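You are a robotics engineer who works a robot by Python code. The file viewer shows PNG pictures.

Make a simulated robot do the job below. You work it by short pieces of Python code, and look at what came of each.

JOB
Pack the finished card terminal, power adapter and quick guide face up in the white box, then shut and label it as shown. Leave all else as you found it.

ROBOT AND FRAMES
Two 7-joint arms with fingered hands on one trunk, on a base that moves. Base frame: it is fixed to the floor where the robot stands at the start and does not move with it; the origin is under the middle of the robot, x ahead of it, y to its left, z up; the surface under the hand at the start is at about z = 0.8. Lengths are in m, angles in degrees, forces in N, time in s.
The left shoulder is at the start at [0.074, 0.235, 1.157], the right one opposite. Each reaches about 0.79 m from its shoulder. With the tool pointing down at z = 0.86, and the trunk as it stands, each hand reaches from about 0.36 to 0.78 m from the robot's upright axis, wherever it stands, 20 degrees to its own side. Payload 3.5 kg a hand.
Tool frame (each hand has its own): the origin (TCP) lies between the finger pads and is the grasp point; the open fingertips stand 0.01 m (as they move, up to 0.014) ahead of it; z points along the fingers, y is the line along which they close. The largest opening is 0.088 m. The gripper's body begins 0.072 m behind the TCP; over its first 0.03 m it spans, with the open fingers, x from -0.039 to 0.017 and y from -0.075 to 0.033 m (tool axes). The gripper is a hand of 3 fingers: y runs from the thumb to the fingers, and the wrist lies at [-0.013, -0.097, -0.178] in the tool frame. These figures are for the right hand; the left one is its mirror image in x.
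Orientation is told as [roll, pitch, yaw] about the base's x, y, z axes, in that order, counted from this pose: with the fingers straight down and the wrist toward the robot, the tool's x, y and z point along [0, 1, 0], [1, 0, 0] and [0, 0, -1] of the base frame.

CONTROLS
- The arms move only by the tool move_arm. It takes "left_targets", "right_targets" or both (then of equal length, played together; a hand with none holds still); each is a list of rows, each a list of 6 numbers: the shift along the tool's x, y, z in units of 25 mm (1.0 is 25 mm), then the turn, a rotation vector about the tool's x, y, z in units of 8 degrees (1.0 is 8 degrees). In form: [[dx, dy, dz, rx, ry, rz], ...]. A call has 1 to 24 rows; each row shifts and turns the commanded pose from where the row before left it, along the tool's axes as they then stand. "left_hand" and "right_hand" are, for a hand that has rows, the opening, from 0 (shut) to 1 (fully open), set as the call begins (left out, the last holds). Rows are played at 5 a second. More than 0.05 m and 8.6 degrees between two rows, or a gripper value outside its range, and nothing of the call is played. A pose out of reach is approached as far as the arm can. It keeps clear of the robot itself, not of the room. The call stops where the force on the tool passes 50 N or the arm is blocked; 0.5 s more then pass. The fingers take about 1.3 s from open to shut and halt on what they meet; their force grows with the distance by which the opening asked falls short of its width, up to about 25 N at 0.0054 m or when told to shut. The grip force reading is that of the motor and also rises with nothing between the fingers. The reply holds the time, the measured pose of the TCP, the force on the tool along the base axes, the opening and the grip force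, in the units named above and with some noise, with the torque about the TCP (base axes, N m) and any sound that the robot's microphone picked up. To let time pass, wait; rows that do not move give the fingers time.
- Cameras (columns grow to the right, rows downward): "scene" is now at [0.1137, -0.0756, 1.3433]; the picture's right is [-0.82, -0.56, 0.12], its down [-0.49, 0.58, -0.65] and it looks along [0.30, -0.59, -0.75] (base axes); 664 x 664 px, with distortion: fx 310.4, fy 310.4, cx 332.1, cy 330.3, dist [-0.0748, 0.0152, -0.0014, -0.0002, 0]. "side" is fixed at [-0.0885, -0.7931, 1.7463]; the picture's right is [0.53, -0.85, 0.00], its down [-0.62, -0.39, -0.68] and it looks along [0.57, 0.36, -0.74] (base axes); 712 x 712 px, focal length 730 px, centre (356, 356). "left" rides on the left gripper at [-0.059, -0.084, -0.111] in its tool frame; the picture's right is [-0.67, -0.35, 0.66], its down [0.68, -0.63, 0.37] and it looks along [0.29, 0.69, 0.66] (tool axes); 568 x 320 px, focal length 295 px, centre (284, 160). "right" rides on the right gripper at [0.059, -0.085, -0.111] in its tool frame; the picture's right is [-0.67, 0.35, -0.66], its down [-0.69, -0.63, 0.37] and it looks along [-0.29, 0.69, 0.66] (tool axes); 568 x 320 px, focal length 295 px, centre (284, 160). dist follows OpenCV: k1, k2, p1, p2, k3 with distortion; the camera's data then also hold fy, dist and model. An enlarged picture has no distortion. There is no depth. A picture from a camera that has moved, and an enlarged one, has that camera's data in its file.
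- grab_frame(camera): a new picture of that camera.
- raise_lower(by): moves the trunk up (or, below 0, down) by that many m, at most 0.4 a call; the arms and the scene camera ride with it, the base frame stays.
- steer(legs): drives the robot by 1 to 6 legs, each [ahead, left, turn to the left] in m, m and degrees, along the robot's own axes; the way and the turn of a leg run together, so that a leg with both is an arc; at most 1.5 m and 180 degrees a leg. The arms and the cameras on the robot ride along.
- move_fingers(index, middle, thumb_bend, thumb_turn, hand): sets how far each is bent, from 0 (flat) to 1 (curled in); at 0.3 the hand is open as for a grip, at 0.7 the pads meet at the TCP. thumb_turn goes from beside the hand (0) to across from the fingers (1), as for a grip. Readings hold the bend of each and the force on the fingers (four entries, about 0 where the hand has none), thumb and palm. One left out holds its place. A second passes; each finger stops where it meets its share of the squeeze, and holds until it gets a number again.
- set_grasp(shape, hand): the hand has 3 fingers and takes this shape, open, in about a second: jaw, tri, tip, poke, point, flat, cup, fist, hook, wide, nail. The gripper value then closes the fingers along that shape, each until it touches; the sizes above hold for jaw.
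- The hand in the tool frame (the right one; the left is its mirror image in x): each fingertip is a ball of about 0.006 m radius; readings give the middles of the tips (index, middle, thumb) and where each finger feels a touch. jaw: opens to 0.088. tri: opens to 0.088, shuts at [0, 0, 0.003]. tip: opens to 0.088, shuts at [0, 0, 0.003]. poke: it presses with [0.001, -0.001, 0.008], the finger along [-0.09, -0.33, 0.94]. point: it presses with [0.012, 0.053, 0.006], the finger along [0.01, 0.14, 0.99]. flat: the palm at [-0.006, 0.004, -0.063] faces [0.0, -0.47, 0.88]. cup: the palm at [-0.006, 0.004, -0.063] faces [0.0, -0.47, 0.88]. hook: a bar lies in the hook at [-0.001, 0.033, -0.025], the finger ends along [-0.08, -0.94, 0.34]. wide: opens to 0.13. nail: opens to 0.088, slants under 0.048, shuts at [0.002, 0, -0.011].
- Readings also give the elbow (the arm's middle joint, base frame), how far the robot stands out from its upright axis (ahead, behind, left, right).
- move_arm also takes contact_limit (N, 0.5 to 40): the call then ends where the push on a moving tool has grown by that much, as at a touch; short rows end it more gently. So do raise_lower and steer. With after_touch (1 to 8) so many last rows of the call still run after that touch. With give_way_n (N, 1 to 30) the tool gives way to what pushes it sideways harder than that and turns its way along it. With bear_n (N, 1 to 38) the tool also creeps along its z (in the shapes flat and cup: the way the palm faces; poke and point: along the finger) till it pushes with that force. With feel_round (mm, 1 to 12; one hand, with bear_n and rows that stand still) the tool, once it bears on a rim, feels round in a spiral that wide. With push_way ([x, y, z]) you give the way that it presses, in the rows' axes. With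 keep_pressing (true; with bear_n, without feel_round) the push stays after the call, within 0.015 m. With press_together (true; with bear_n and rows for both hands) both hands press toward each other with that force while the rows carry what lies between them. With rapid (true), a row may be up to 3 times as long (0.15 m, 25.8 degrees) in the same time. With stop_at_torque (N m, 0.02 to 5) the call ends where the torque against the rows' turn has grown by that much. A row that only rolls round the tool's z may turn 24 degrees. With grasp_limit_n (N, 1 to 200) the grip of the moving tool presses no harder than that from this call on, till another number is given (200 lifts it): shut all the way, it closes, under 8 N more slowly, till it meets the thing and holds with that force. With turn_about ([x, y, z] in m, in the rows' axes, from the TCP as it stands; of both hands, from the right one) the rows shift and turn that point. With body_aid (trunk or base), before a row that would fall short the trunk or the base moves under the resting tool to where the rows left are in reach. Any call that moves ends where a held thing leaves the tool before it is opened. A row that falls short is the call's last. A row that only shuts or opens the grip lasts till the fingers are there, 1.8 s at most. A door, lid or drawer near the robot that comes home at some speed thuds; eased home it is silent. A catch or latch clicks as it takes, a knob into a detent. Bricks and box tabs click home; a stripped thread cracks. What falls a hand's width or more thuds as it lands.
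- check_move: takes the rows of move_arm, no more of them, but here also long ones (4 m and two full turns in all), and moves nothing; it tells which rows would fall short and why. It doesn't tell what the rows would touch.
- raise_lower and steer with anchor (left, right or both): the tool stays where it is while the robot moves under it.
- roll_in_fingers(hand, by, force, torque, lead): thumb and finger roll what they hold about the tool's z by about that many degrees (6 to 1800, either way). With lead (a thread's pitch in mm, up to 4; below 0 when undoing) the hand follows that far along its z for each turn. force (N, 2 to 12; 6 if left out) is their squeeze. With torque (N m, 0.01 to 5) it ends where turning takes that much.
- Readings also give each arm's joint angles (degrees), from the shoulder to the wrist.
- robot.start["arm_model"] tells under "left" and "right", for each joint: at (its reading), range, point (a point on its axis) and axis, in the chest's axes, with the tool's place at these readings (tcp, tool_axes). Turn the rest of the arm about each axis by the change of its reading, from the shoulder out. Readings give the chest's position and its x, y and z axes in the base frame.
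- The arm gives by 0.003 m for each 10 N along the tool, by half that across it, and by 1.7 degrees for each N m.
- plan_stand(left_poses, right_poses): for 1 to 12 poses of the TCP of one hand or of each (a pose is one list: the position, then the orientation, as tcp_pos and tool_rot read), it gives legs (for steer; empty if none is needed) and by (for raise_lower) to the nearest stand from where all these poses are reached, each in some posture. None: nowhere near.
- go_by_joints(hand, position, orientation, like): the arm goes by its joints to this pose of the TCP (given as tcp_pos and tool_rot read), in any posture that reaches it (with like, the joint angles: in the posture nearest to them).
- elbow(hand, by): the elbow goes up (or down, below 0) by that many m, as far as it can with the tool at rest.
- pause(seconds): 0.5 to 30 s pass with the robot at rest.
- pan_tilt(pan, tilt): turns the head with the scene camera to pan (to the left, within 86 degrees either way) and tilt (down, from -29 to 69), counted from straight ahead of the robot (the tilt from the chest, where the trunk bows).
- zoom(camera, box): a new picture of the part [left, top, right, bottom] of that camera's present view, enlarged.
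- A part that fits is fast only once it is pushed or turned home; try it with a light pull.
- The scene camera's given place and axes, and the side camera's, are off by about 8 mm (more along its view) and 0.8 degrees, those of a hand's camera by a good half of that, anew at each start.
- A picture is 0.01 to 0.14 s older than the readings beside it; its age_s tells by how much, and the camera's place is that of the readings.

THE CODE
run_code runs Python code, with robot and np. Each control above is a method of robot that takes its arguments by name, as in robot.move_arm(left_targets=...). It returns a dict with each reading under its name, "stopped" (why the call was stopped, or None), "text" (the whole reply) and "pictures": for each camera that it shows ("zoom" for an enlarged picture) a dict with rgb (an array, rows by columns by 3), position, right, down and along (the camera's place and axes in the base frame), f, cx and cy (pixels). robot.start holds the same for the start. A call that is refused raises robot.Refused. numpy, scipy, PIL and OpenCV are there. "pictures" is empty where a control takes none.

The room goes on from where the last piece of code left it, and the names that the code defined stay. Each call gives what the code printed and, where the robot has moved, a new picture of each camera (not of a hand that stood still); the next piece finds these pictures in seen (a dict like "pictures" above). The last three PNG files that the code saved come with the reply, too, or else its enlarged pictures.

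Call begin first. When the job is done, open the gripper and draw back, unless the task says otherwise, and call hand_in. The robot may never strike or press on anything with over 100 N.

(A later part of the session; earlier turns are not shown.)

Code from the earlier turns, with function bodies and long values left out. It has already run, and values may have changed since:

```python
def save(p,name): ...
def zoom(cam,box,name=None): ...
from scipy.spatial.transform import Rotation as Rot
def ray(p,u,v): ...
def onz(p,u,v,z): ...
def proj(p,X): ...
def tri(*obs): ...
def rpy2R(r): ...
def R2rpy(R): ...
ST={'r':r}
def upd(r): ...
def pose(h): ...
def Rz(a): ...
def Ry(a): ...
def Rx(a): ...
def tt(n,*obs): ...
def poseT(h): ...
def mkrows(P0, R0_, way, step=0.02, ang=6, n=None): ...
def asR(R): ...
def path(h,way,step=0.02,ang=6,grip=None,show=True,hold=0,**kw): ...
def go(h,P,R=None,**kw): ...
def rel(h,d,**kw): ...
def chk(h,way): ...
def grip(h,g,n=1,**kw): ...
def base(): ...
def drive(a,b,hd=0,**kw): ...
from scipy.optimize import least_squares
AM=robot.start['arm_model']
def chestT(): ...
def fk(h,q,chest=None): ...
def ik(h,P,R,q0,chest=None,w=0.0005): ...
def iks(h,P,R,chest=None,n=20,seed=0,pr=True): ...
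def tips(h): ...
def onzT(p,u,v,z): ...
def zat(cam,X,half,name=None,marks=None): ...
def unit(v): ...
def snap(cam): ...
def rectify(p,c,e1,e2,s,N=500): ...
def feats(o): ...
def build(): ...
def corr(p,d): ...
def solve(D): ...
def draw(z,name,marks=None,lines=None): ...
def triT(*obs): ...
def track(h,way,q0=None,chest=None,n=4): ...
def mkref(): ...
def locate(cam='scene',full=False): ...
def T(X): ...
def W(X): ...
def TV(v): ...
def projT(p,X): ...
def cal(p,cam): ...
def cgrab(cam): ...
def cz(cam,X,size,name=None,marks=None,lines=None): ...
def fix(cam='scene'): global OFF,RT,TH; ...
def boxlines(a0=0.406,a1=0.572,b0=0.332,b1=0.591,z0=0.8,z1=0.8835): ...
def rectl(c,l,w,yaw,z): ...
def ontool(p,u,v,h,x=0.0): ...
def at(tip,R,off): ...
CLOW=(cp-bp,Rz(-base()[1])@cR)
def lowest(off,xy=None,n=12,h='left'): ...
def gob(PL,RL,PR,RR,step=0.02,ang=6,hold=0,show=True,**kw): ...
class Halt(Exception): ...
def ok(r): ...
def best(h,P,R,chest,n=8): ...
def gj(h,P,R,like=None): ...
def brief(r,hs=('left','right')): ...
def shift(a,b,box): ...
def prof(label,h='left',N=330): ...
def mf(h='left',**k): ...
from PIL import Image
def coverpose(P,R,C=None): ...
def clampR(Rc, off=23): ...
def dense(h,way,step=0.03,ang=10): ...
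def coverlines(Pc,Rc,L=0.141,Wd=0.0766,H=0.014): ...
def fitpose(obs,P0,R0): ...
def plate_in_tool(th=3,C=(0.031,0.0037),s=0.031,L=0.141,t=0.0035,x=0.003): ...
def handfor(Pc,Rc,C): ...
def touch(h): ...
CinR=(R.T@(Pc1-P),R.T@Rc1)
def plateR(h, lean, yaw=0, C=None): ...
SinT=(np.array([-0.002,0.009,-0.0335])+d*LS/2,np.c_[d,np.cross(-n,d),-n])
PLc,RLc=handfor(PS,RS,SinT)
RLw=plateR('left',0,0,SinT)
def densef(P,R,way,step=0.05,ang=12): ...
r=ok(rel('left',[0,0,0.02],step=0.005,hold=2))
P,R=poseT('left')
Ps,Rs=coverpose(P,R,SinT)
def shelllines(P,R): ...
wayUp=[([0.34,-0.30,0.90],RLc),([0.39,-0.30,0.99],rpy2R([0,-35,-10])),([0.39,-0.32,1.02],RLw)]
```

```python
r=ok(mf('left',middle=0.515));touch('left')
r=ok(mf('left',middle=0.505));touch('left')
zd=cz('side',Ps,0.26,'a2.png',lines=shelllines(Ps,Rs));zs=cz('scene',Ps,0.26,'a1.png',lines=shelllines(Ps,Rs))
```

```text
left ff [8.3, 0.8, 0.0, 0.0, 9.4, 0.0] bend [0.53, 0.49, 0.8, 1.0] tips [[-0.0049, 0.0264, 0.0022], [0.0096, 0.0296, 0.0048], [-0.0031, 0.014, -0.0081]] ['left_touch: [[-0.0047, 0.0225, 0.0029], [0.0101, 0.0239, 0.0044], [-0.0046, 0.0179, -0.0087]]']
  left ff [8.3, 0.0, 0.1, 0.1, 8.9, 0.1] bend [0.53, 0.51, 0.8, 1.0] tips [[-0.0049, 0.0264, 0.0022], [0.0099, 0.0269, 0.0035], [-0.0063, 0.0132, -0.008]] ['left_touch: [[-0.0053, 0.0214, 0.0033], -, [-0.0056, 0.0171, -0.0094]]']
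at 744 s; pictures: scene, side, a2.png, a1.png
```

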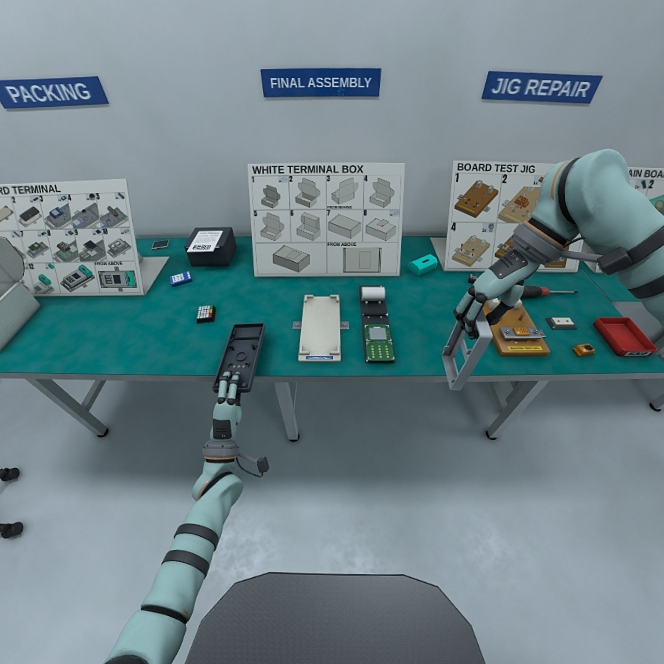

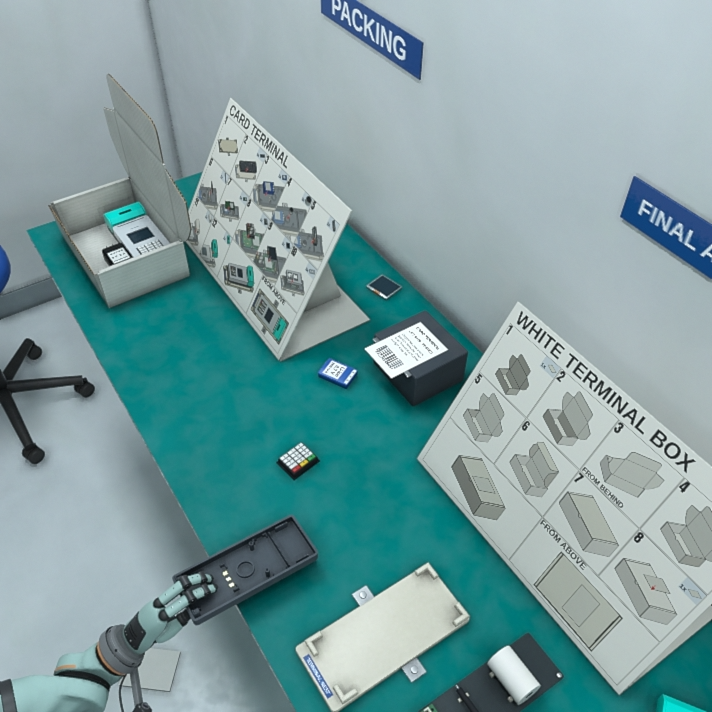

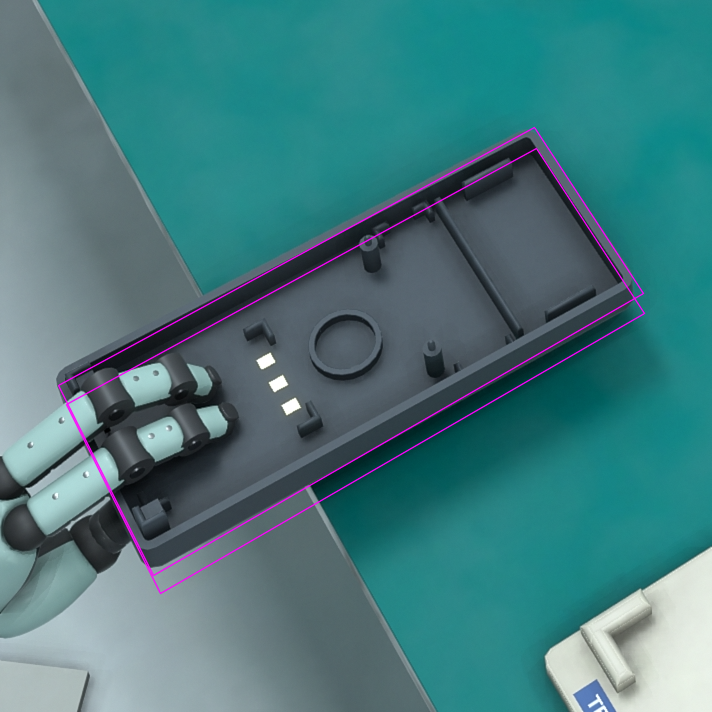

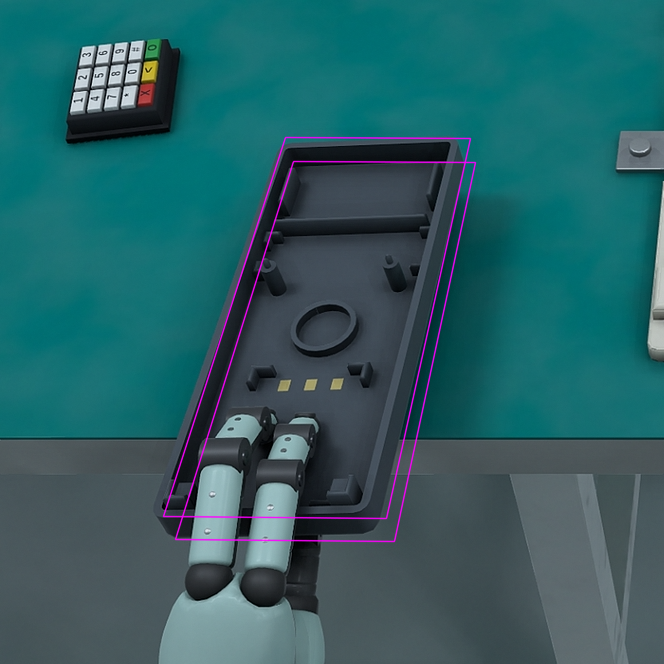

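```python
r=ok(path('left',wayUp[:1],step=0.012,ang=4));touch('left')
r=ok(path('left',wayUp[1:2],step=0.012,ang=4));touch('left')
chk('left',wayUp[2:])
```

```text
t=745.8 stopped=None
 l T[ 0.3381 -0.3018  0.8993] rpyT[  0.4 -81.   -0.4] F_T[-0.6  0.4 -0.4] gap 0.0013 gf 8.6 ff [8.5, 0.0, 0.0, 0.0, 8.9, 0.0] J[  1  -1  -4 100  -1  30 -17]
  left ff [8.5, 0.0, 0.0, 0.0, 8.9, 0.0] bend [0.53, 0.51, 0.8, 1.0] tips [[-0.0049, 0.0264, 0.0022], [0.0099, 0.0269, 0.0035], [-0.0065, 0.0145, -0.0077]] ['left_touch: [[-0.0037, 0.022, 0.0022], -, [-0.0061, 0.0179, -0.0094]]']
t=748.9 stopped=None
 l T[ 0.3913 -0.299   0.9915] rpyT[ -0.2 -35.1  -9.9] F_T[-0.9  0.2 -1.6] gap 0.0016 gf 8.7 ff [8.5, 0.0, 0.1, 0.0, 8.8, 0.1] J[ 28  13   4 120  36 -79  26]
  left ff [8.5, 0.0, 0.1, 0.0, 8.8, 0.1] bend [0.52, 0.51, 0.81, 1.0] tips [[-0.0049, 0.0264, 0.0022], [0.0099, 0.0269, 0.0035], [-0.0068, 0.0142, -0.0088]] ['left_touch: [[-0.005, 0.0223, 0.0025], -, [-0.006, 0.0171, -0.0091]]']
4 rows: every row is in reach
left fingertips at the last pose, as now bent (base frame): [[0.204, -0.471, 1.013], [0.217, -0.479, 1.012], [0.206, -0.461, 1.026]]
at 749 s; pictures: scene, left, side
```

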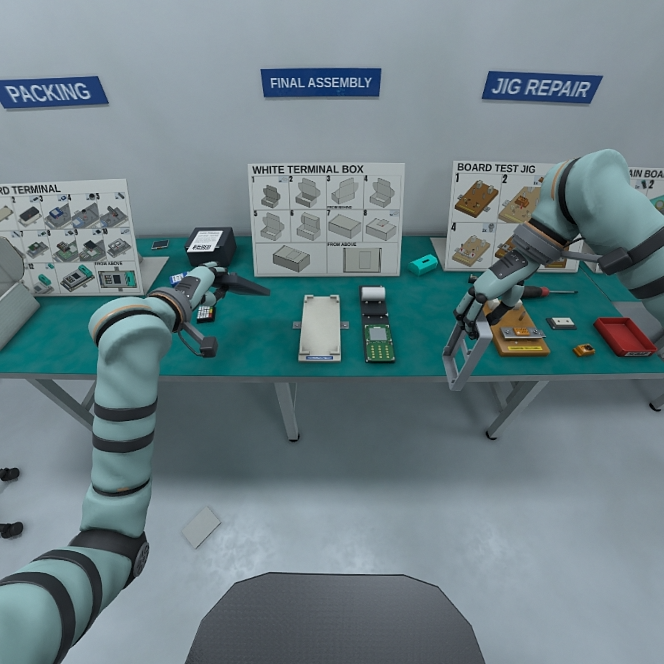

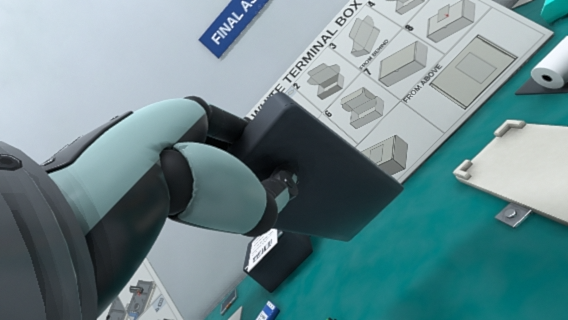

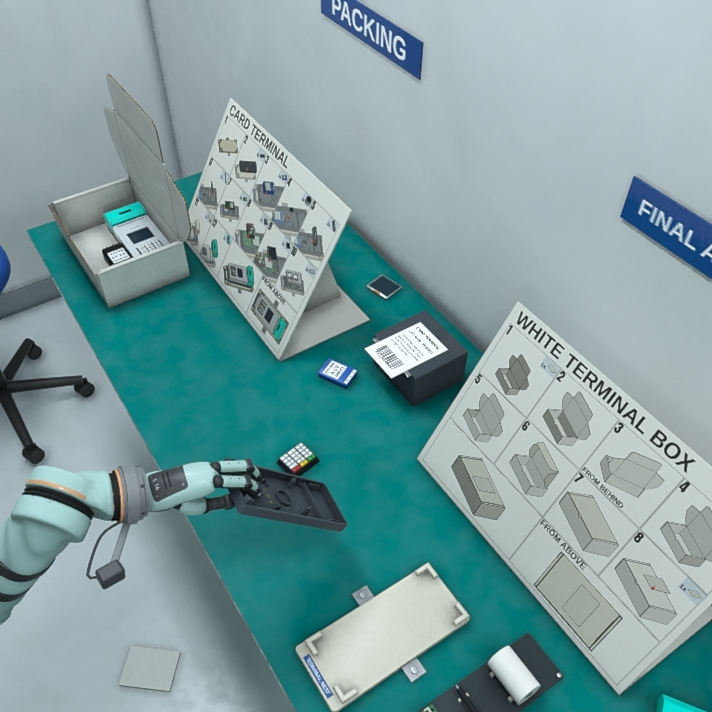

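```python
r=ok(path('left',wayUp[2:],step=0.012,ang=4));touch('left');touch('right')
P,R=poseT('left');Ps,Rs=coverpose(P,R,SinT)
zd=cz('side',Ps,0.26,'a2.png',lines=shelllines(Ps,Rs));zs=cz('scene',Ps,0.26,'a1.png',lines=shelllines(Ps,Rs));pl=cgrab('left');draw(pl,'a3.png',lines=shelllines(Ps,Rs))
```

```text
t=753.9 stopped=None
 l T[ 0.3904 -0.318   1.0194] rpyT[  0.1   9.1 -89.8] F_T[ 1.  -0.1 -0.3] gap 0.0016 gf 8.6 ff [8.4, 0.2, 0.1, 0.0, 8.4, 0.0] J[  70   38  -21   70  128 -132   -5]
  left ff [8.4, 0.2, 0.1, 0.0, 8.4, 0.0] bend [0.52, 0.51, 0.81, 1.0] tips [[-0.0049, 0.0258, 0.0034], [0.0099, 0.0269, 0.0035], [-0.0068, 0.0142, -0.0088]] ['left_touch: [[-0.0052, 0.024, 0.0032], -, [-0.0058, 0.0176, -0.0092]]']
  right ff [8.0, 3.6, 0.0, 0.0, 11.4, 0.1] bend [0.51, 0.54, 0.81, 1.0] tips [[0.0061, 0.0272, 0.0033], [-0.0104, 0.0242, 0.0029], [0.0045, 0.013, -0.0077]] ['right_touch: [[0.0095, 0.0296, -0.0333], [-0.0097, 0.0202, 0.0027], [0.0041, 0.0165, -0.0094]]']
at 754 s; pictures: scene, left, side, a2.png, a1.png, a3.png
```

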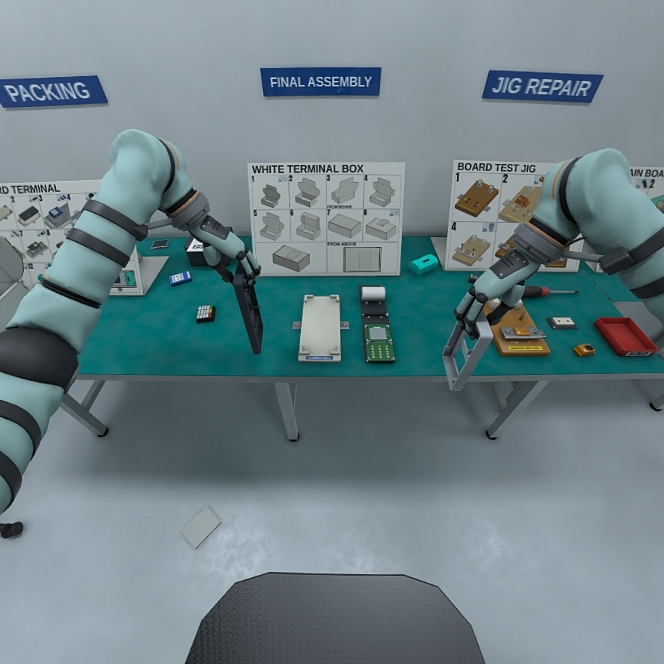

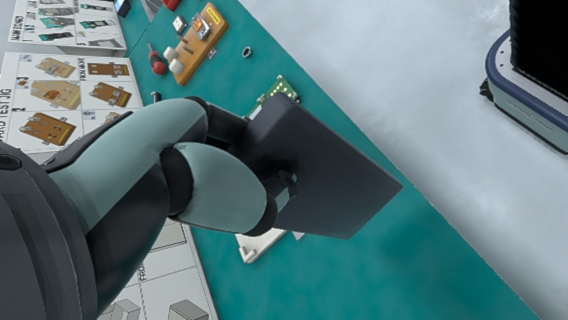

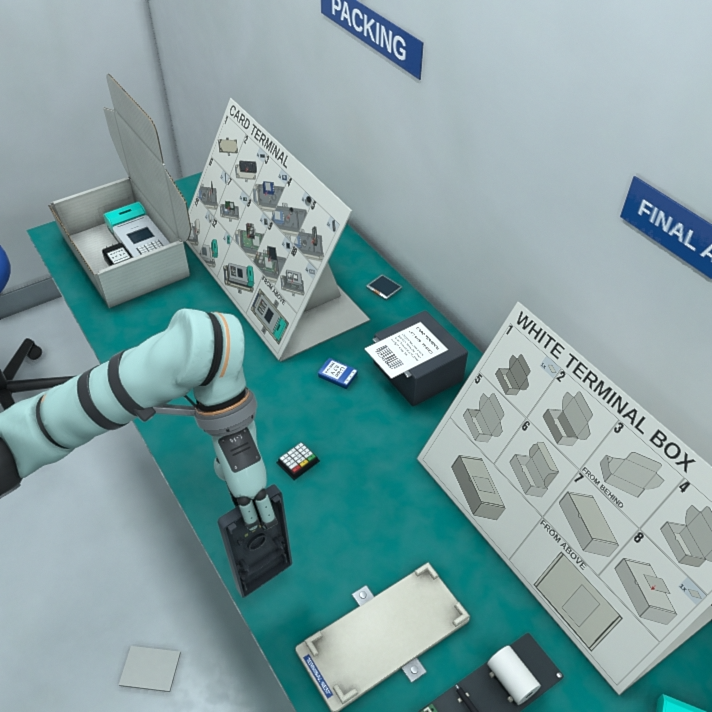

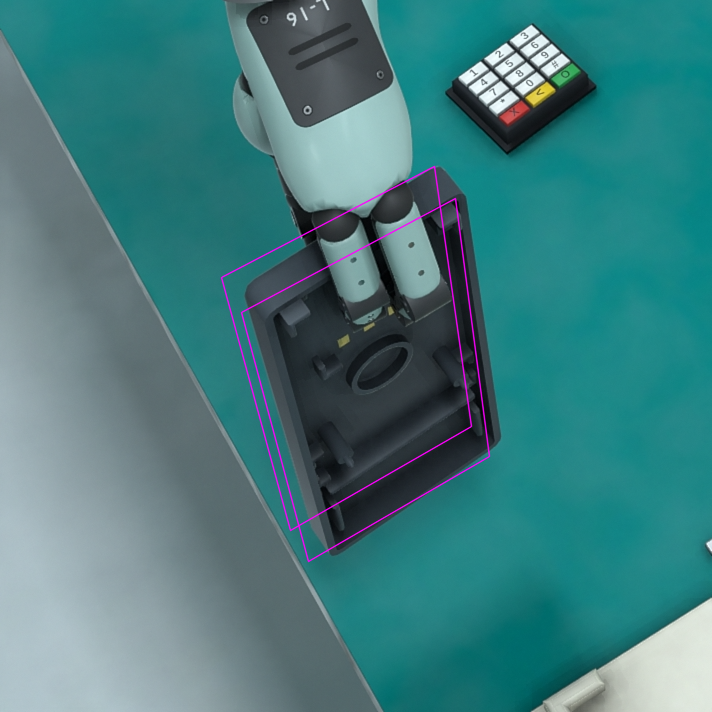

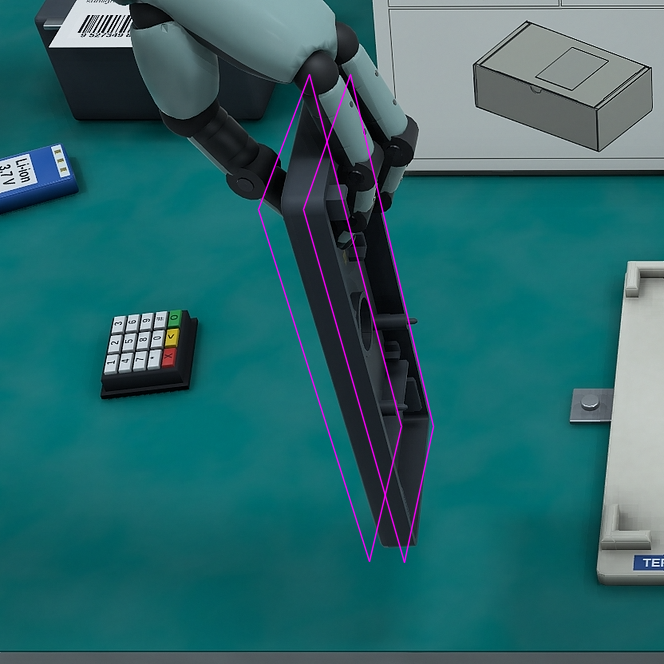

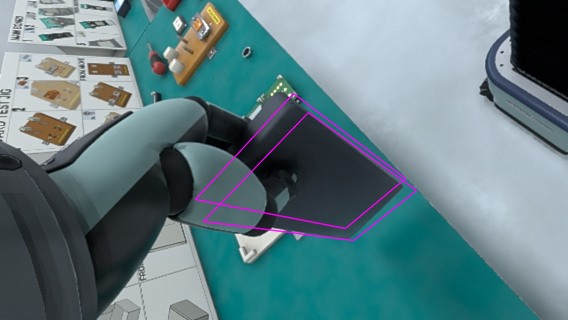

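```python
def cn(i,j,k,L=0.184,Wd=0.077,H=0.0145): return np.array([i*L/2,j*Wd/2,-k*H])
od=np.array([-6,8]);os_=np.array([3,3])
obs=[(zd,cn(*m),np.array(u)+od) for m,u in [((-1,1,0),(241,288)),((-1,-1,0),(439,163)),((-1,1,1),(254,320)),((-1,-1,1),(466,196)),((1,1,1),(331,558)),((1,-1,1),(502,443))]]
obs+=[(zs,cn(*m),np.array(u)+os_) for m,u in [((-1,1,0),(281,203)),((-1,1,1),(322,202)),((1,1,0),(382,548)),((1,1,1),(418,547)),((1,-1,1),(433,420))]]
obs+=[(pl,cn(*m),u) for m,u in [((-1,1,0),(280,90)),((1,1,0),(404,187)),((1,-1,0),(349,241))]]
Ps1,Rs1=fitpose(obs,Ps,Rs);P,R=poseT('left');SinT=(R.T@(Ps1-P),R.T@Rs1);print(SinT)
print('rim tip in tool',SinT[0]+SinT[1]@cn(1,0,1),'theta',np.degrees(np.arctan2(SinT[1][1,0],SinT[1][2,0])))
RLw=plateR('left',0,0,SinT);print(R2rpy(RLw))
zn=cz('side',[0.5,-0.48,0.81],0.3,'a2.png');zn2=cz('scene',[0.5,-0.48,0.81],0.3,'a1.png')
```

```text
res mm [-1.5  0.1  1.8 -0.4  2.2  0.7  0.7 -1.  -1.5  0.5  0.1 -0.5  1.3 -3.1  3.2 -3.1 -0.3 -0.1 -0.5 -0.2  0.1 -4.1  8.   0.8  2.7 -2.3 -0.7 -1.4]
(array([-0.0018,  0.0289,  0.0505]), array([[ 0.0138, -0.9977, -0.0665],
       [ 0.1364,  0.0678, -0.9883],
       [ 0.9906,  0.0045,  0.137 ]]))
rim tip in tool [0.0004 0.0557 0.1397] theta 7.839814689373082
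[1. 1. 1.] 0.0
[ -0.7968   7.8391 -93.9223]
at 754 s; pictures: a2.png, a1.png
```

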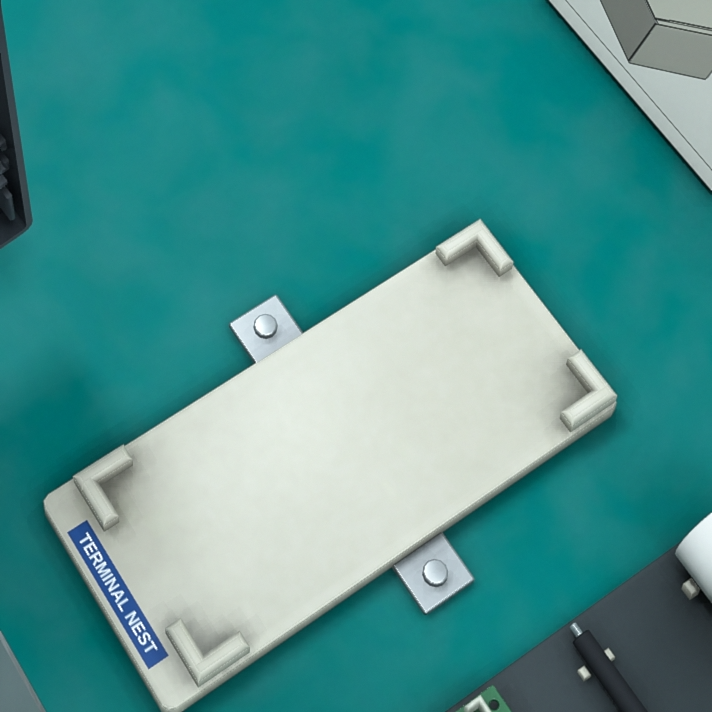

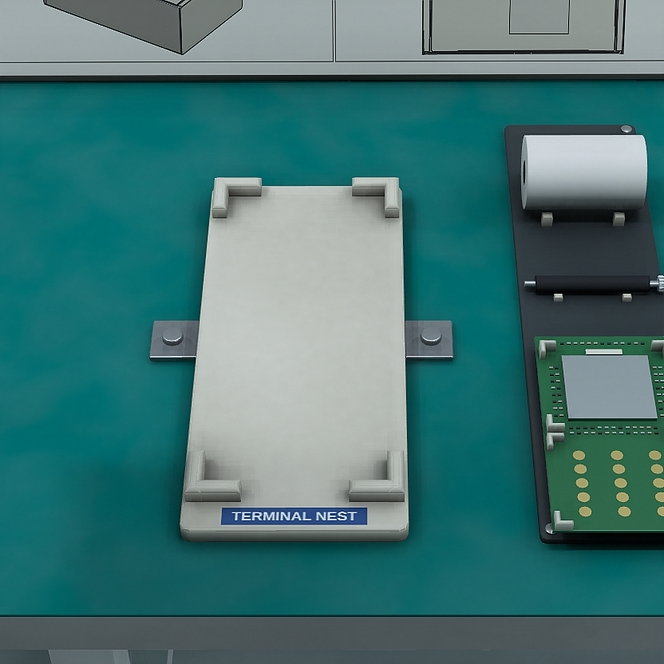

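```python
n1=onzT(zn2,180,528,0.808);n2=onzT(zn2,197,335,0.808);print(n1,n2,onzT(zn2,181,541,0.80),onzT(zn2,409,528,0.808),onzT(zn2,541,535,0.803))
r=ok(drive(-0.11,-0.53));fix();print(base())
TL=SinT[0]+SinT[1]@cn(1,0,1);TR=CinR[0]+CinR[1]@cn(1,0,1,0.141,0.0766,0.016)
def tipT(h): P,R=poseT(h);return P+R@(TL if h=='left' else TR)
def F(h,n=1.0):
    r=upd(robot.pause(seconds=n));return TV(r[h+'_wrist_force'])
bn=n1[1]
r=ok(go('left',at([0.428,bn+0.012,0.812],RLw,TL),RLw,step=0.012));touch('left');print(tipT('left'),F('left'))
zd=cz('side',[0.43,bn,0.81],0.15,'a2.png',marks=[tipT('left')]);zs=cz('scene',[0.43,bn,0.81],0.15,'a1.png',marks=[tipT('left')])
```

```text
[ 0.3904 -0.418   0.808 ] [ 0.5009 -0.4162  0.808 ] [ 0.3899 -0.4178  0.8   ] [ 0.3913 -0.5119  0.808 ] [ 0.3921 -0.5664  0.803 ]
base (array([-0.109 , -0.5312]), np.float64(-0.3950115536889349)) [0.635, 0.259, 0.424, 0.514]
t=755.5 stopped=None
 l T[ 0.465  -0.3479  1.019 ] rpyT[  0.1   9.  -89.8] F_T[ 0.5 -0.2 -0.4] gap 0.0016 gf 8.1 ff [8.4, 0.2, 0.1, 0.1, 8.6, 0.0] J[  70   38  -21   70  128 -132   -5]
 r T[ 0.3642 -0.761   1.0206] rpyT[ 6.  10.3 97. ] F_T[ 0.1  0.4 -0.7] gap 0.0023 gf 11.3 ff [8.0, 3.4, 0.0, 0.1, 11.5, 0.1] J[  64   57  -31   93  147 -126   -2]
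world->odo shift [-0.0009 -0.0005  0.0006] turn 0.05 n [391, 321] rms 0.18
(array([-0.108 , -0.5308]), np.float64(-0.4467236002392063))
t=757.4 stopped=None
 l T[ 0.4308 -0.3684  0.9583] rpyT[ -0.8   7.9 -93.9] F_T[ 0.2 -0.2 -0.6] gap 0.0016 gf 8.4 ff [8.4, 0.2, 0.1, 0.0, 8.5, 0.1] J[  60   35  -21   80  124 -127   -8]
  left ff [8.4, 0.2, 0.1, 0.0, 8.5, 0.1] bend [0.52, 0.51, 0.81, 1.0] tips [[-0.0049, 0.0258, 0.0034], [0.0099, 0.0269, 0.0035], [-0.0068, 0.0142, -0.0088]] ['left_touch: [[-0.0049, 0.0232, 0.0034], -, [-0.0062, 0.0177, -0.0086]]']
[ 0.4268 -0.4043  0.8123] [-0.3085  0.1865 -1.3   ]
at 758 s; pictures: scene, right, left, side, a2.png, a1.png
```

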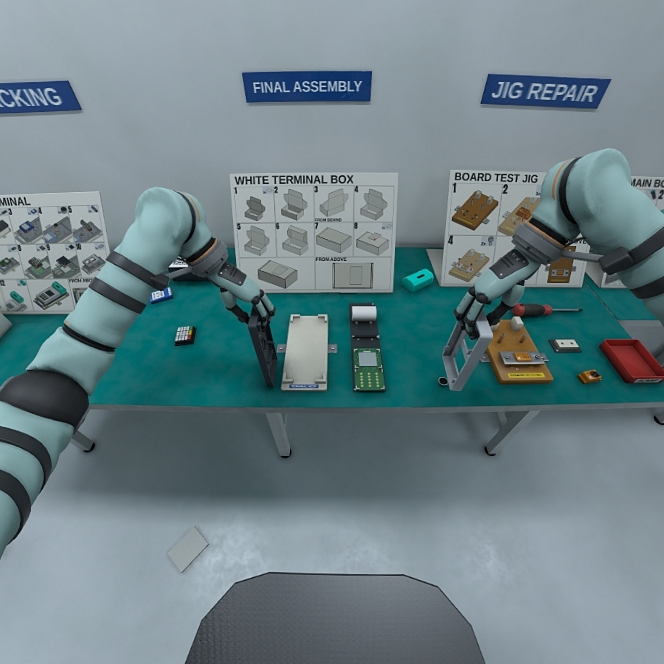

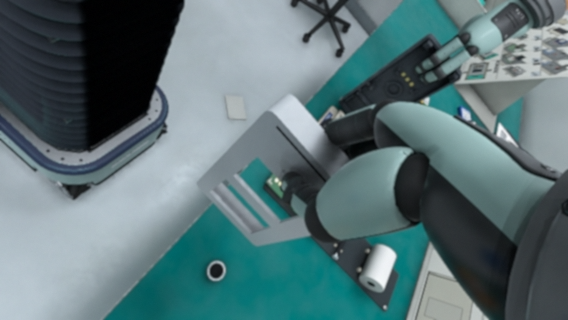

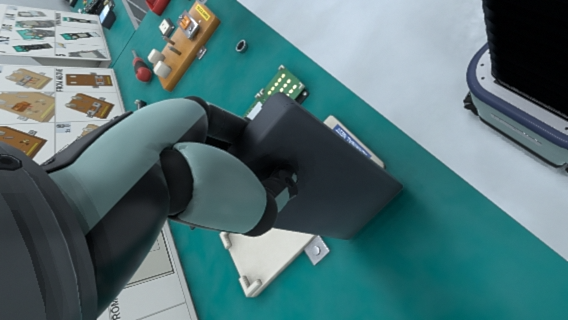

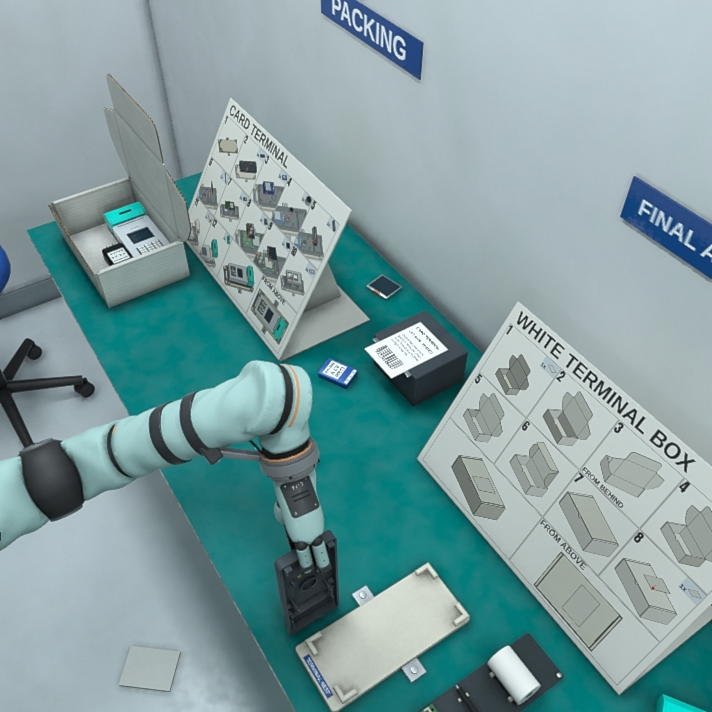

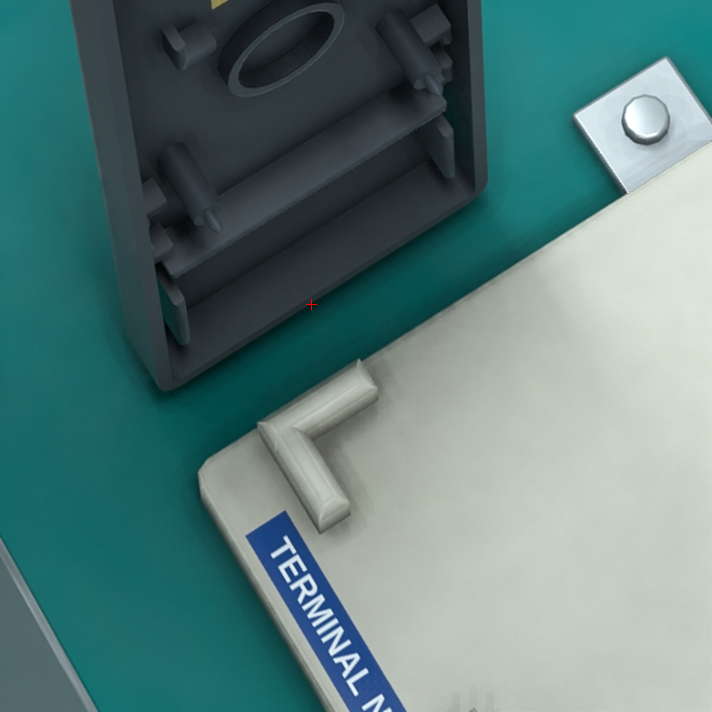

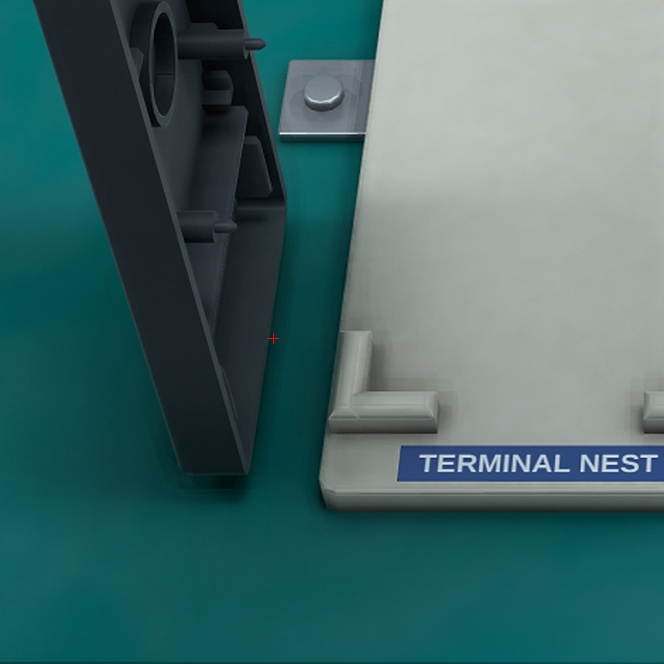

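```python
def FT(h,n=0.6):
    r=upd(robot.pause(seconds=n));return TV(r[h+'_wrist_force']),TV(r[h+'_torque']),r[h+'_finger forces']
F0=np.mean([FT('left')[0] for i in range(2)],0);print(F0)
for zt in np.arange(0.806,0.793,-0.002):
    ok(go('left',at([0.428,bn+0.012,zt],RLw,TL),RLw,show=False));f,tq,ff=FT('left');print(round(zt,3),tipT('left'),(f-F0).round(2),tq.round(2),ff)
    if f[2]-F0[2]>0.9: break
ztouch=tipT('left')[2];zc=zt+0.003
ok(go('left',at([0.428,bn+0.012,zc],RLw,TL),RLw,show=False));f,tq,ff=FT('left');print(tipT('left'),(f-F0).round(2),ff)
for bb in np.arange(0.004,-0.016,-0.002):
    ok(go('left',at([0.428,bn+bb,zc],RLw,TL),RLw,show=False));f,tq,ff=FT('left');print(round(bb,3),tipT('left'),(f-F0).round(2),tq.round(2),ff,ST['r']['left_fingertips'][2])
    if f[1]-F0[1]>2.0 or ST['r']['left_fingertips'][2][0]<-0.0095: break
touch('left')
zs=cz('scene',[0.43,bn+0.02,0.89],0.25,'a1.png',marks=[tipT('left')])
```

```text
[ 0.0665 -0.024  -0.65  ]
0.806 [ 0.4276 -0.4048  0.8062] [-0.03 -0.29 -0.55] [ 0.01 -0.05  0.02] [8.4, 0.2, 0.0, 0.1, 8.5, 0.0]
0.804 [ 0.429  -0.4066  0.8042] [-0.34 -0.1   0.75] [-0.   -0.02  0.  ] [8.5, 0.3, 0.1, 0.1, 8.6, 0.0]
0.802 [ 0.4274 -0.4077  0.8038] [0.93 0.49 4.95] [-0.06  0.07  0.  ] [9.7, 0.2, 0.0, 0.0, 9.8, 0.0]
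[ 0.4275 -0.407   0.8037] [0.43 0.37 4.55] [9.4, 0.2, 0.0, 0.0, 9.5, 0.0]
0.004 [ 0.4295 -0.4131  0.8042] [-0.53  1.24  1.65] [0.05 0.03 0.02] [9.8, 0.0, 0.0, 0.0, 10.5, 0.1] [-0.0068, 0.0142, -0.0088]
0.002 [ 0.4269 -0.4157  0.8046] [ 0.73 -0.26  1.35] [0.02 0.03 0.01] [8.5, 0.2, 0.1, 0.1, 8.6, 0.0] [-0.0068, 0.0142, -0.0088]
0.0 [ 0.4284 -0.4203  0.8034] [-0.21 -0.38 -0.05] [ 0.03 -0.01  0.  ] [8.5, 0.1, 0.1, 0.0, 8.7, 0.0] [-0.0068, 0.0142, -0.0088]
-0.002 [ 0.4281 -0.4182  0.8073] [-0.34 -0.33  0.05] [-0.01 -0.    0.  ] [8.5, 0.2, 0.0, 0.0, 8.6, 0.0] [-0.0068, 0.0142, -0.0088]
-0.004 [ 0.4284 -0.424   0.8047] [0.54 0.86 3.25] [ 0.04  0.01 -0.01] [9.3, 0.1, 0.1, 0.0, 10.1, 0.1] [-0.0068, 0.0142, -0.0088]
-0.006 [ 0.4285 -0.4224  0.8044] [0.31 0.86 2.45] [0.01 0.05 0.03] [9.2, 0.1, 0.0, 0.0, 9.9, 0.0] [-0.0068, 0.0142, -0.0088]
-0.008 [ 0.4273 -0.4266  0.8053] [-0.33  0.34  0.25] [ 0.13 -0.02 -0.01] [9.7, 0.0, 0.1, 0.0, 10.8, 0.0] [-0.0068, 0.0142, -0.0088]
-0.01 [ 0.4281 -0.4269  0.8046] [1.12 1.02 1.75] [0.09 0.06 0.01] [10.2, 0.0, 0.1, 0.0, 11.3, 0.0] [-0.0068, 0.0142, -0.0088]
-0.012 [ 0.4281 -0.4305  0.8048] [0.38 1.67 0.45] [ 0.18 -0.   -0.02] [9.8, 0.0, 0.0, 0.0, 11.3, 0.1] [-0.0072, 0.0141, -0.0079]
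-0.014 [ 0.4281 -0.4299  0.8039] [0.09 1.09 1.55] [ 0.18 -0.01  0.  ] [10.3, 0.0, 0.0, 0.1, 11.9, 0.0] [-0.0072, 0.0141, -0.0079]
  left ff [10.3, 0.0, 0.0, 0.1, 11.9, 0.0] bend [0.53, 0.51, 0.81, 1.0] tips [[-0.0045, 0.0259, 0.0023], [0.0099, 0.0269, 0.0035], [-0.0072, 0.0141, -0.0079]] ['left_touch: [[-0.0077, 0.0291, -0.0373], -, [-0.0071, 0.0166, -0.0091]]']
at 775 s; pictures: scene, left, side, a1.png
```

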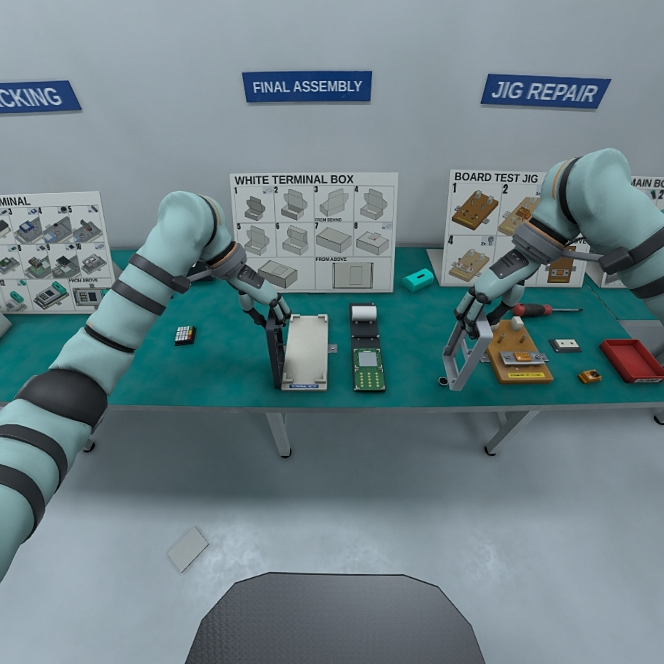

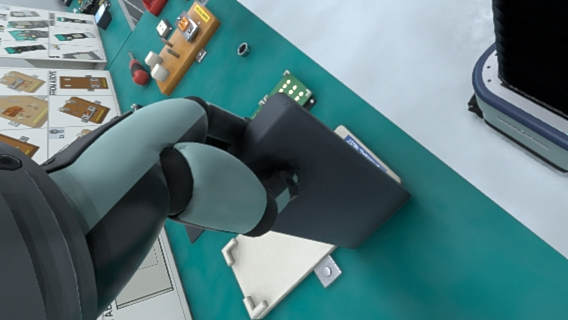

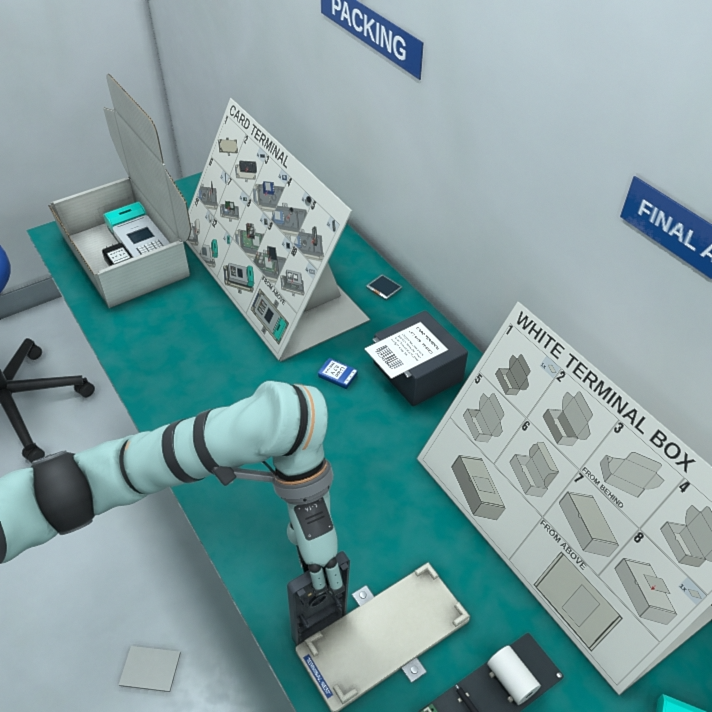

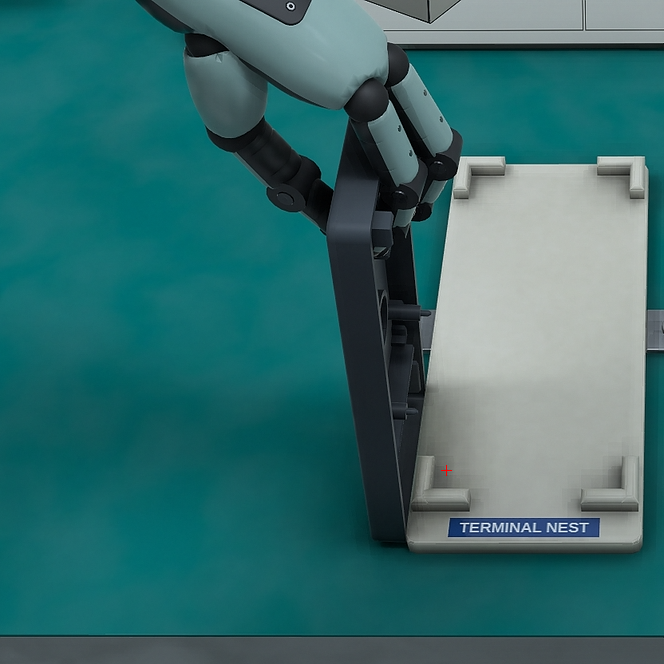

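```python
r=ok(go('left',at([0.428,bn+0.0,0.812],RLw,TL),RLw,step=0.004,show=False))
r=ok(go('left',at([0.42,bn+0.04,0.84],RLw,TL),RLw,step=0.008));touch('left')
P,R=poseT('left');Ps,Rs=coverpose(P,R,SinT)
pl2=cgrab('left');Image.fromarray(np.vstack([pl['rgb'],pl2['rgb']])).save('a3.png')
cp,cR=CLOW if isinstance(CLOW,(tuple,list)) else (None,None);print(CLOW)
for h,Tt,C,yy in [('left',TL+[0,0.0006,0.0045],SinT,0.0),('right',TR,CinR,-0.121)]:
  for lean in (0,-5):
    Rw_=plateR(h,lean,0,C)
    for X in (0.32,0.35):
      for zt in (0.0,-0.01,-0.02):
        s=best(h,at([X,yy,zt],Rw_,Tt),Rw_,CLOW,n=4)
        print(h,lean,X,zt,[np.round(q).astype(int).tolist() for q in s[:2]])
```

```text
t=778.2 stopped=None
 l T[ 0.4242 -0.3428  0.9856] rpyT[ -0.6   7.8 -94. ] F_T[ 0.4  0.2 -0.7] gap 0.0014 gf 8.5 ff [8.2, 0.0, 0.0, 0.0, 8.4, 0.0] J[  62   41  -21   82  131 -130   -5]
  left ff [8.2, 0.0, 0.0, 0.0, 8.4, 0.0] bend [0.52, 0.51, 0.81, 1.0] tips [[-0.0045, 0.0259, 0.0023], [0.0099, 0.0269, 0.0035], [-0.0069, 0.0138, -0.0084]] ['left_touch: [[-0.0041, 0.023, 0.0028], -, [-0.0075, 0.0185, -0.0085]]']
(array([0.1248, 0.0034, 0.8831]), array([[ 0.8567, -0.0001,  0.5158],
       [-0.0002,  1.    ,  0.0005],
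       [-0.5158, -0.0006,  0.8567]]))
[1. 1. 1.] 0.0
left 0 0.32 0.0 [[32, -6, -8, 43, -162, 48, 68], [31, -10, 1, 43, 38, -51, -91]]
left 0 0.32 -0.01 [[35, -8, -1, 35, -162, 46, 62], [35, -11, 9, 35, 36, -47, -98]]
left 0 0.32 -0.02 [[47, -19, 63, 26, 162, 44, 36], [40, -10, 9, 25, -162, 41, 55]]
left 0 0.35 0.0 [[46, -21, 54, 35, 162, 53, 40], [38, -7, -2, 35, -162, 48, 64]]
left 0 0.35 -0.01 [[49, -17, 59, 25, 162, 46, 40], [43, -8, 7, 25, -162, 43, 58]]
left 0 0.35 -0.02 []
[1. 1. 1.] -2.2982146219235116e-18
left -5 0.32 0.0 [[32, -9, 9, 40, -162, 54, 48], [32, -8, 5, 40, 49, -53, -102]]
left -5 0.32 -0.01 [[47, -20, 70, 33, 162, 54, 23], [37, -10, 16, 32, -162, 50, 44]]
left -5 0.32 -0.02 [[49, -13, 75, 18, 162, 45, 25], [44, -9, 28, 17, -162, 44, 36]]
left -5 0.35 0.0 [[49, -18, 66, 32, 162, 57, 27], [40, -8, 14, 32, -162, 52, 47]]
left -5 0.35 -0.01 [[52, -12, 71, 18, 162, 47, 29], [47, -7, 26, 17, -162, 46, 40]]
left -5 0.35 -0.02 []
[1. 1. 1.] 0.0
right 0 0.32 0.0 []
right 0 0.32 -0.01 []
right 0 0.32 -0.02 []
right 0 0.35 0.0 []
right 0 0.35 -0.01 []
right 0 0.35 -0.02 []
[1. 1. 1.] -2.2982146219235116e-18
right -5 0.32 0.0 []
right -5 0.32 -0.01 []
right -5 0.32 -0.02 []
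right -5 0.35 0.0 []
right -5 0.35 -0.01 []
right -5 0.35 -0.02 []
at 778 s; pictures: scene, left, side, a3.png
```

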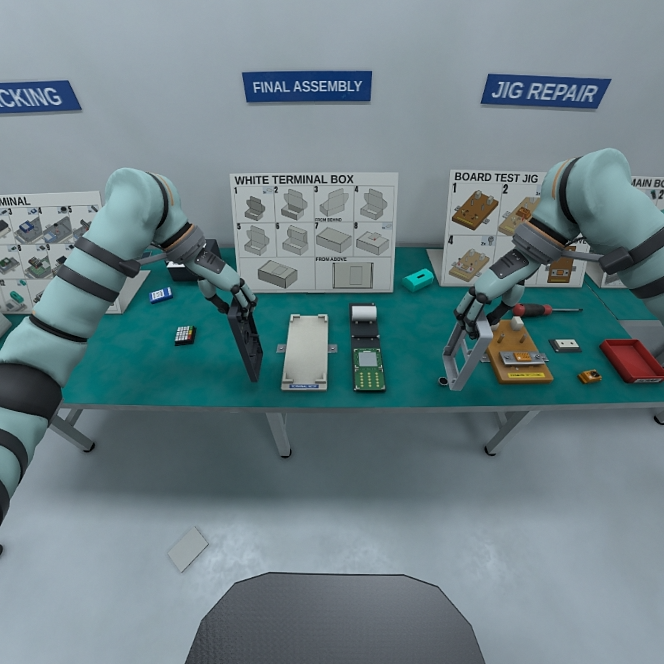

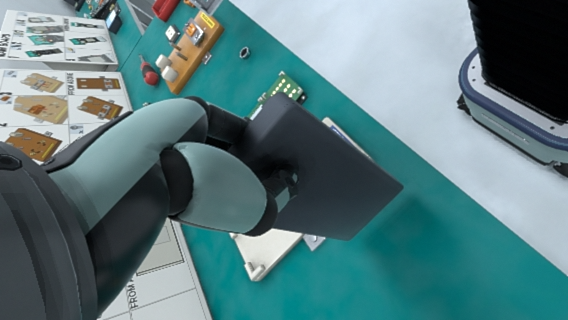

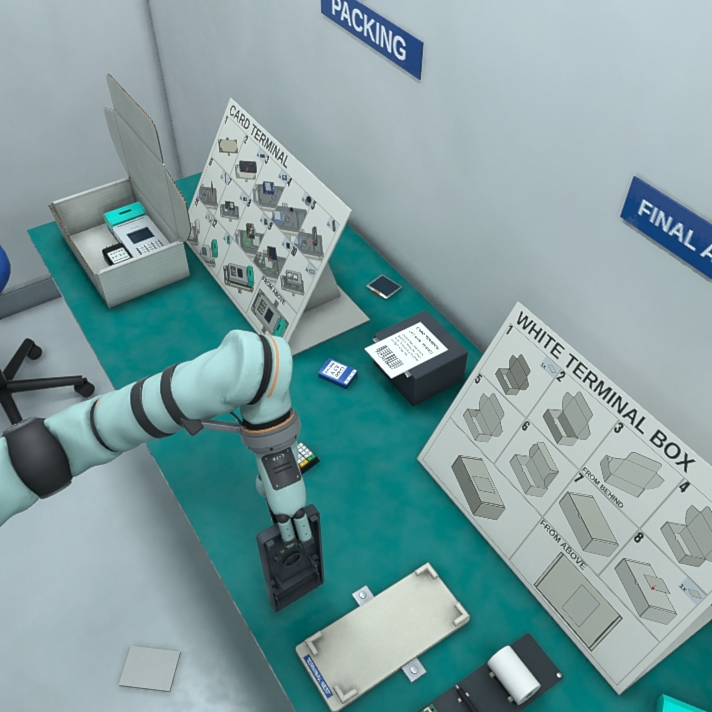

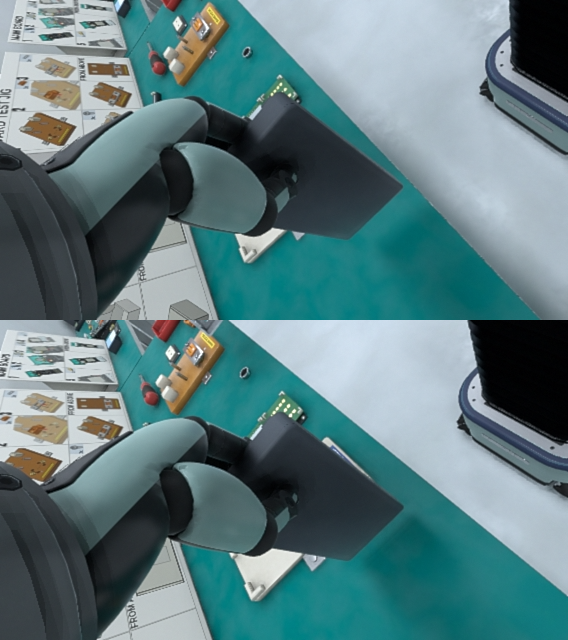

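```python
def plateR(h,lean,yaw=0,C=None,tilt=0):
    s=1 if h=='right' else -1;l=np.radians(lean)
    d=np.array([0,-s*np.sin(l),-np.cos(l)]);n=np.array([0,s*np.cos(l),-np.sin(l)])
    return Rz(yaw)@Ry(-tilt)@np.c_[d,np.cross(-n,d),-n]@C[1].T
def minz(h,X,Y,R,Tt,chest=CLOW,q0=None):
    rg=np.array(AM[h]['range']);out=[]
    for q0 in ([40,0,0,25,150,-45,-100],[40,0,0,25,40,-45,-90],[40,0,0,25,-140,45,60]):
        def f(q):
            p,r,_=fk(h,q,chest);t=p+r@Tt
            return np.r_[(t[:2]-[X,Y])*100,Rot.from_matrix(r@R.T).as_rotvec()*30,(t[2]+0.2)]
        s=least_squares(f,np.array(q0,float),bounds=(np.maximum(rg[:,0]+2,[-99,-99,-199,8,-199,-199,-199]),rg[:,1]-2),x_scale=50,max_nfev=80)
        out.append((round(s.fun[-1]-0.2,4),np.round(s.x).astype(int).tolist()))
    return min(out)
print(fk('right',[40,0,0,25,150,-45,-100],CLOW)[2])
for lean in (-5,0,8):
  for X in (0.30,0.33):
    for Y in (-0.12,-0.16,-0.20):
        print(lean,X,Y,minz('right',X,Y,plateR('right',lean,0,CinR),TR))
```

```text
[[ 0.157  -0.168   0.8651]
 [ 0.1704 -0.2341  0.8624]
 [ 0.1814 -0.2284  0.7729]
 [ 0.2355 -0.2093  0.568 ]
 [ 0.2593 -0.2008  0.4754]
 [ 0.3607 -0.1738  0.3119]
 [ 0.4    -0.1416  0.2906]]
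-5 0.3 -0.12 (np.float64(0.0068), [44, 4, 22, 11, 54, -52, -125])
-5 0.3 -0.16 (np.float64(0.0086), [45, 14, -51, 11, 127, -47, -128])
-5 0.3 -0.2 (np.float64(0.0134), [42, 13, 7, 11, 75, -58, -128])
-5 0.33 -0.12 (np.float64(0.0166), [47, 4, 28, 11, -162, 54, 29])
-5 0.33 -0.16 (np.float64(0.0186), [49, 16, -64, 11, 139, -48, -125])
-5 0.33 -0.2 (np.float64(0.0235), [45, 15, 0, 11, 80, -59, -124])
0 0.3 -0.12 (np.float64(-0.0023), [44, 4, -3, 11, -137, 43, 40])
0 0.3 -0.16 (np.float64(-0.0022), [43, 8, -7, 11, 75, -46, -121])
0 0.3 -0.2 (np.float64(0.0006), [46, 16, -69, 11, 140, -43, -127])
0 0.33 -0.12 (np.float64(0.0076), [47, 5, -2, 11, -140, 46, 42])
0 0.33 -0.16 (np.float64(0.0078), [47, 6, 30, 11, 40, -52, -120])
0 0.33 -0.2 (np.float64(0.0107), [46, 10, 27, 11, 47, -55, -122])
8 0.3 -0.12 (np.float64(-0.0093), [45, 1, -17, 11, -140, 36, 62])
8 0.3 -0.16 (np.float64(-0.0122), [45, 6, -32, 11, 79, -36, -105])
8 0.3 -0.2 (np.float64(-0.0125), [44, 8, -5, 11, -141, 41, 46])
8 0.33 -0.12 (np.float64(0.0007), [48, 0, 4, 11, -161, 40, 60])
8 0.33 -0.16 (np.float64(-0.0023), [48, 7, -37, 11, 83, -38, -102])
8 0.33 -0.2 (np.float64(-0.0025), [47, 9, -16, 11, -133, 43, 50])
at 778 s; pictures: none, as the robot has not moved
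```

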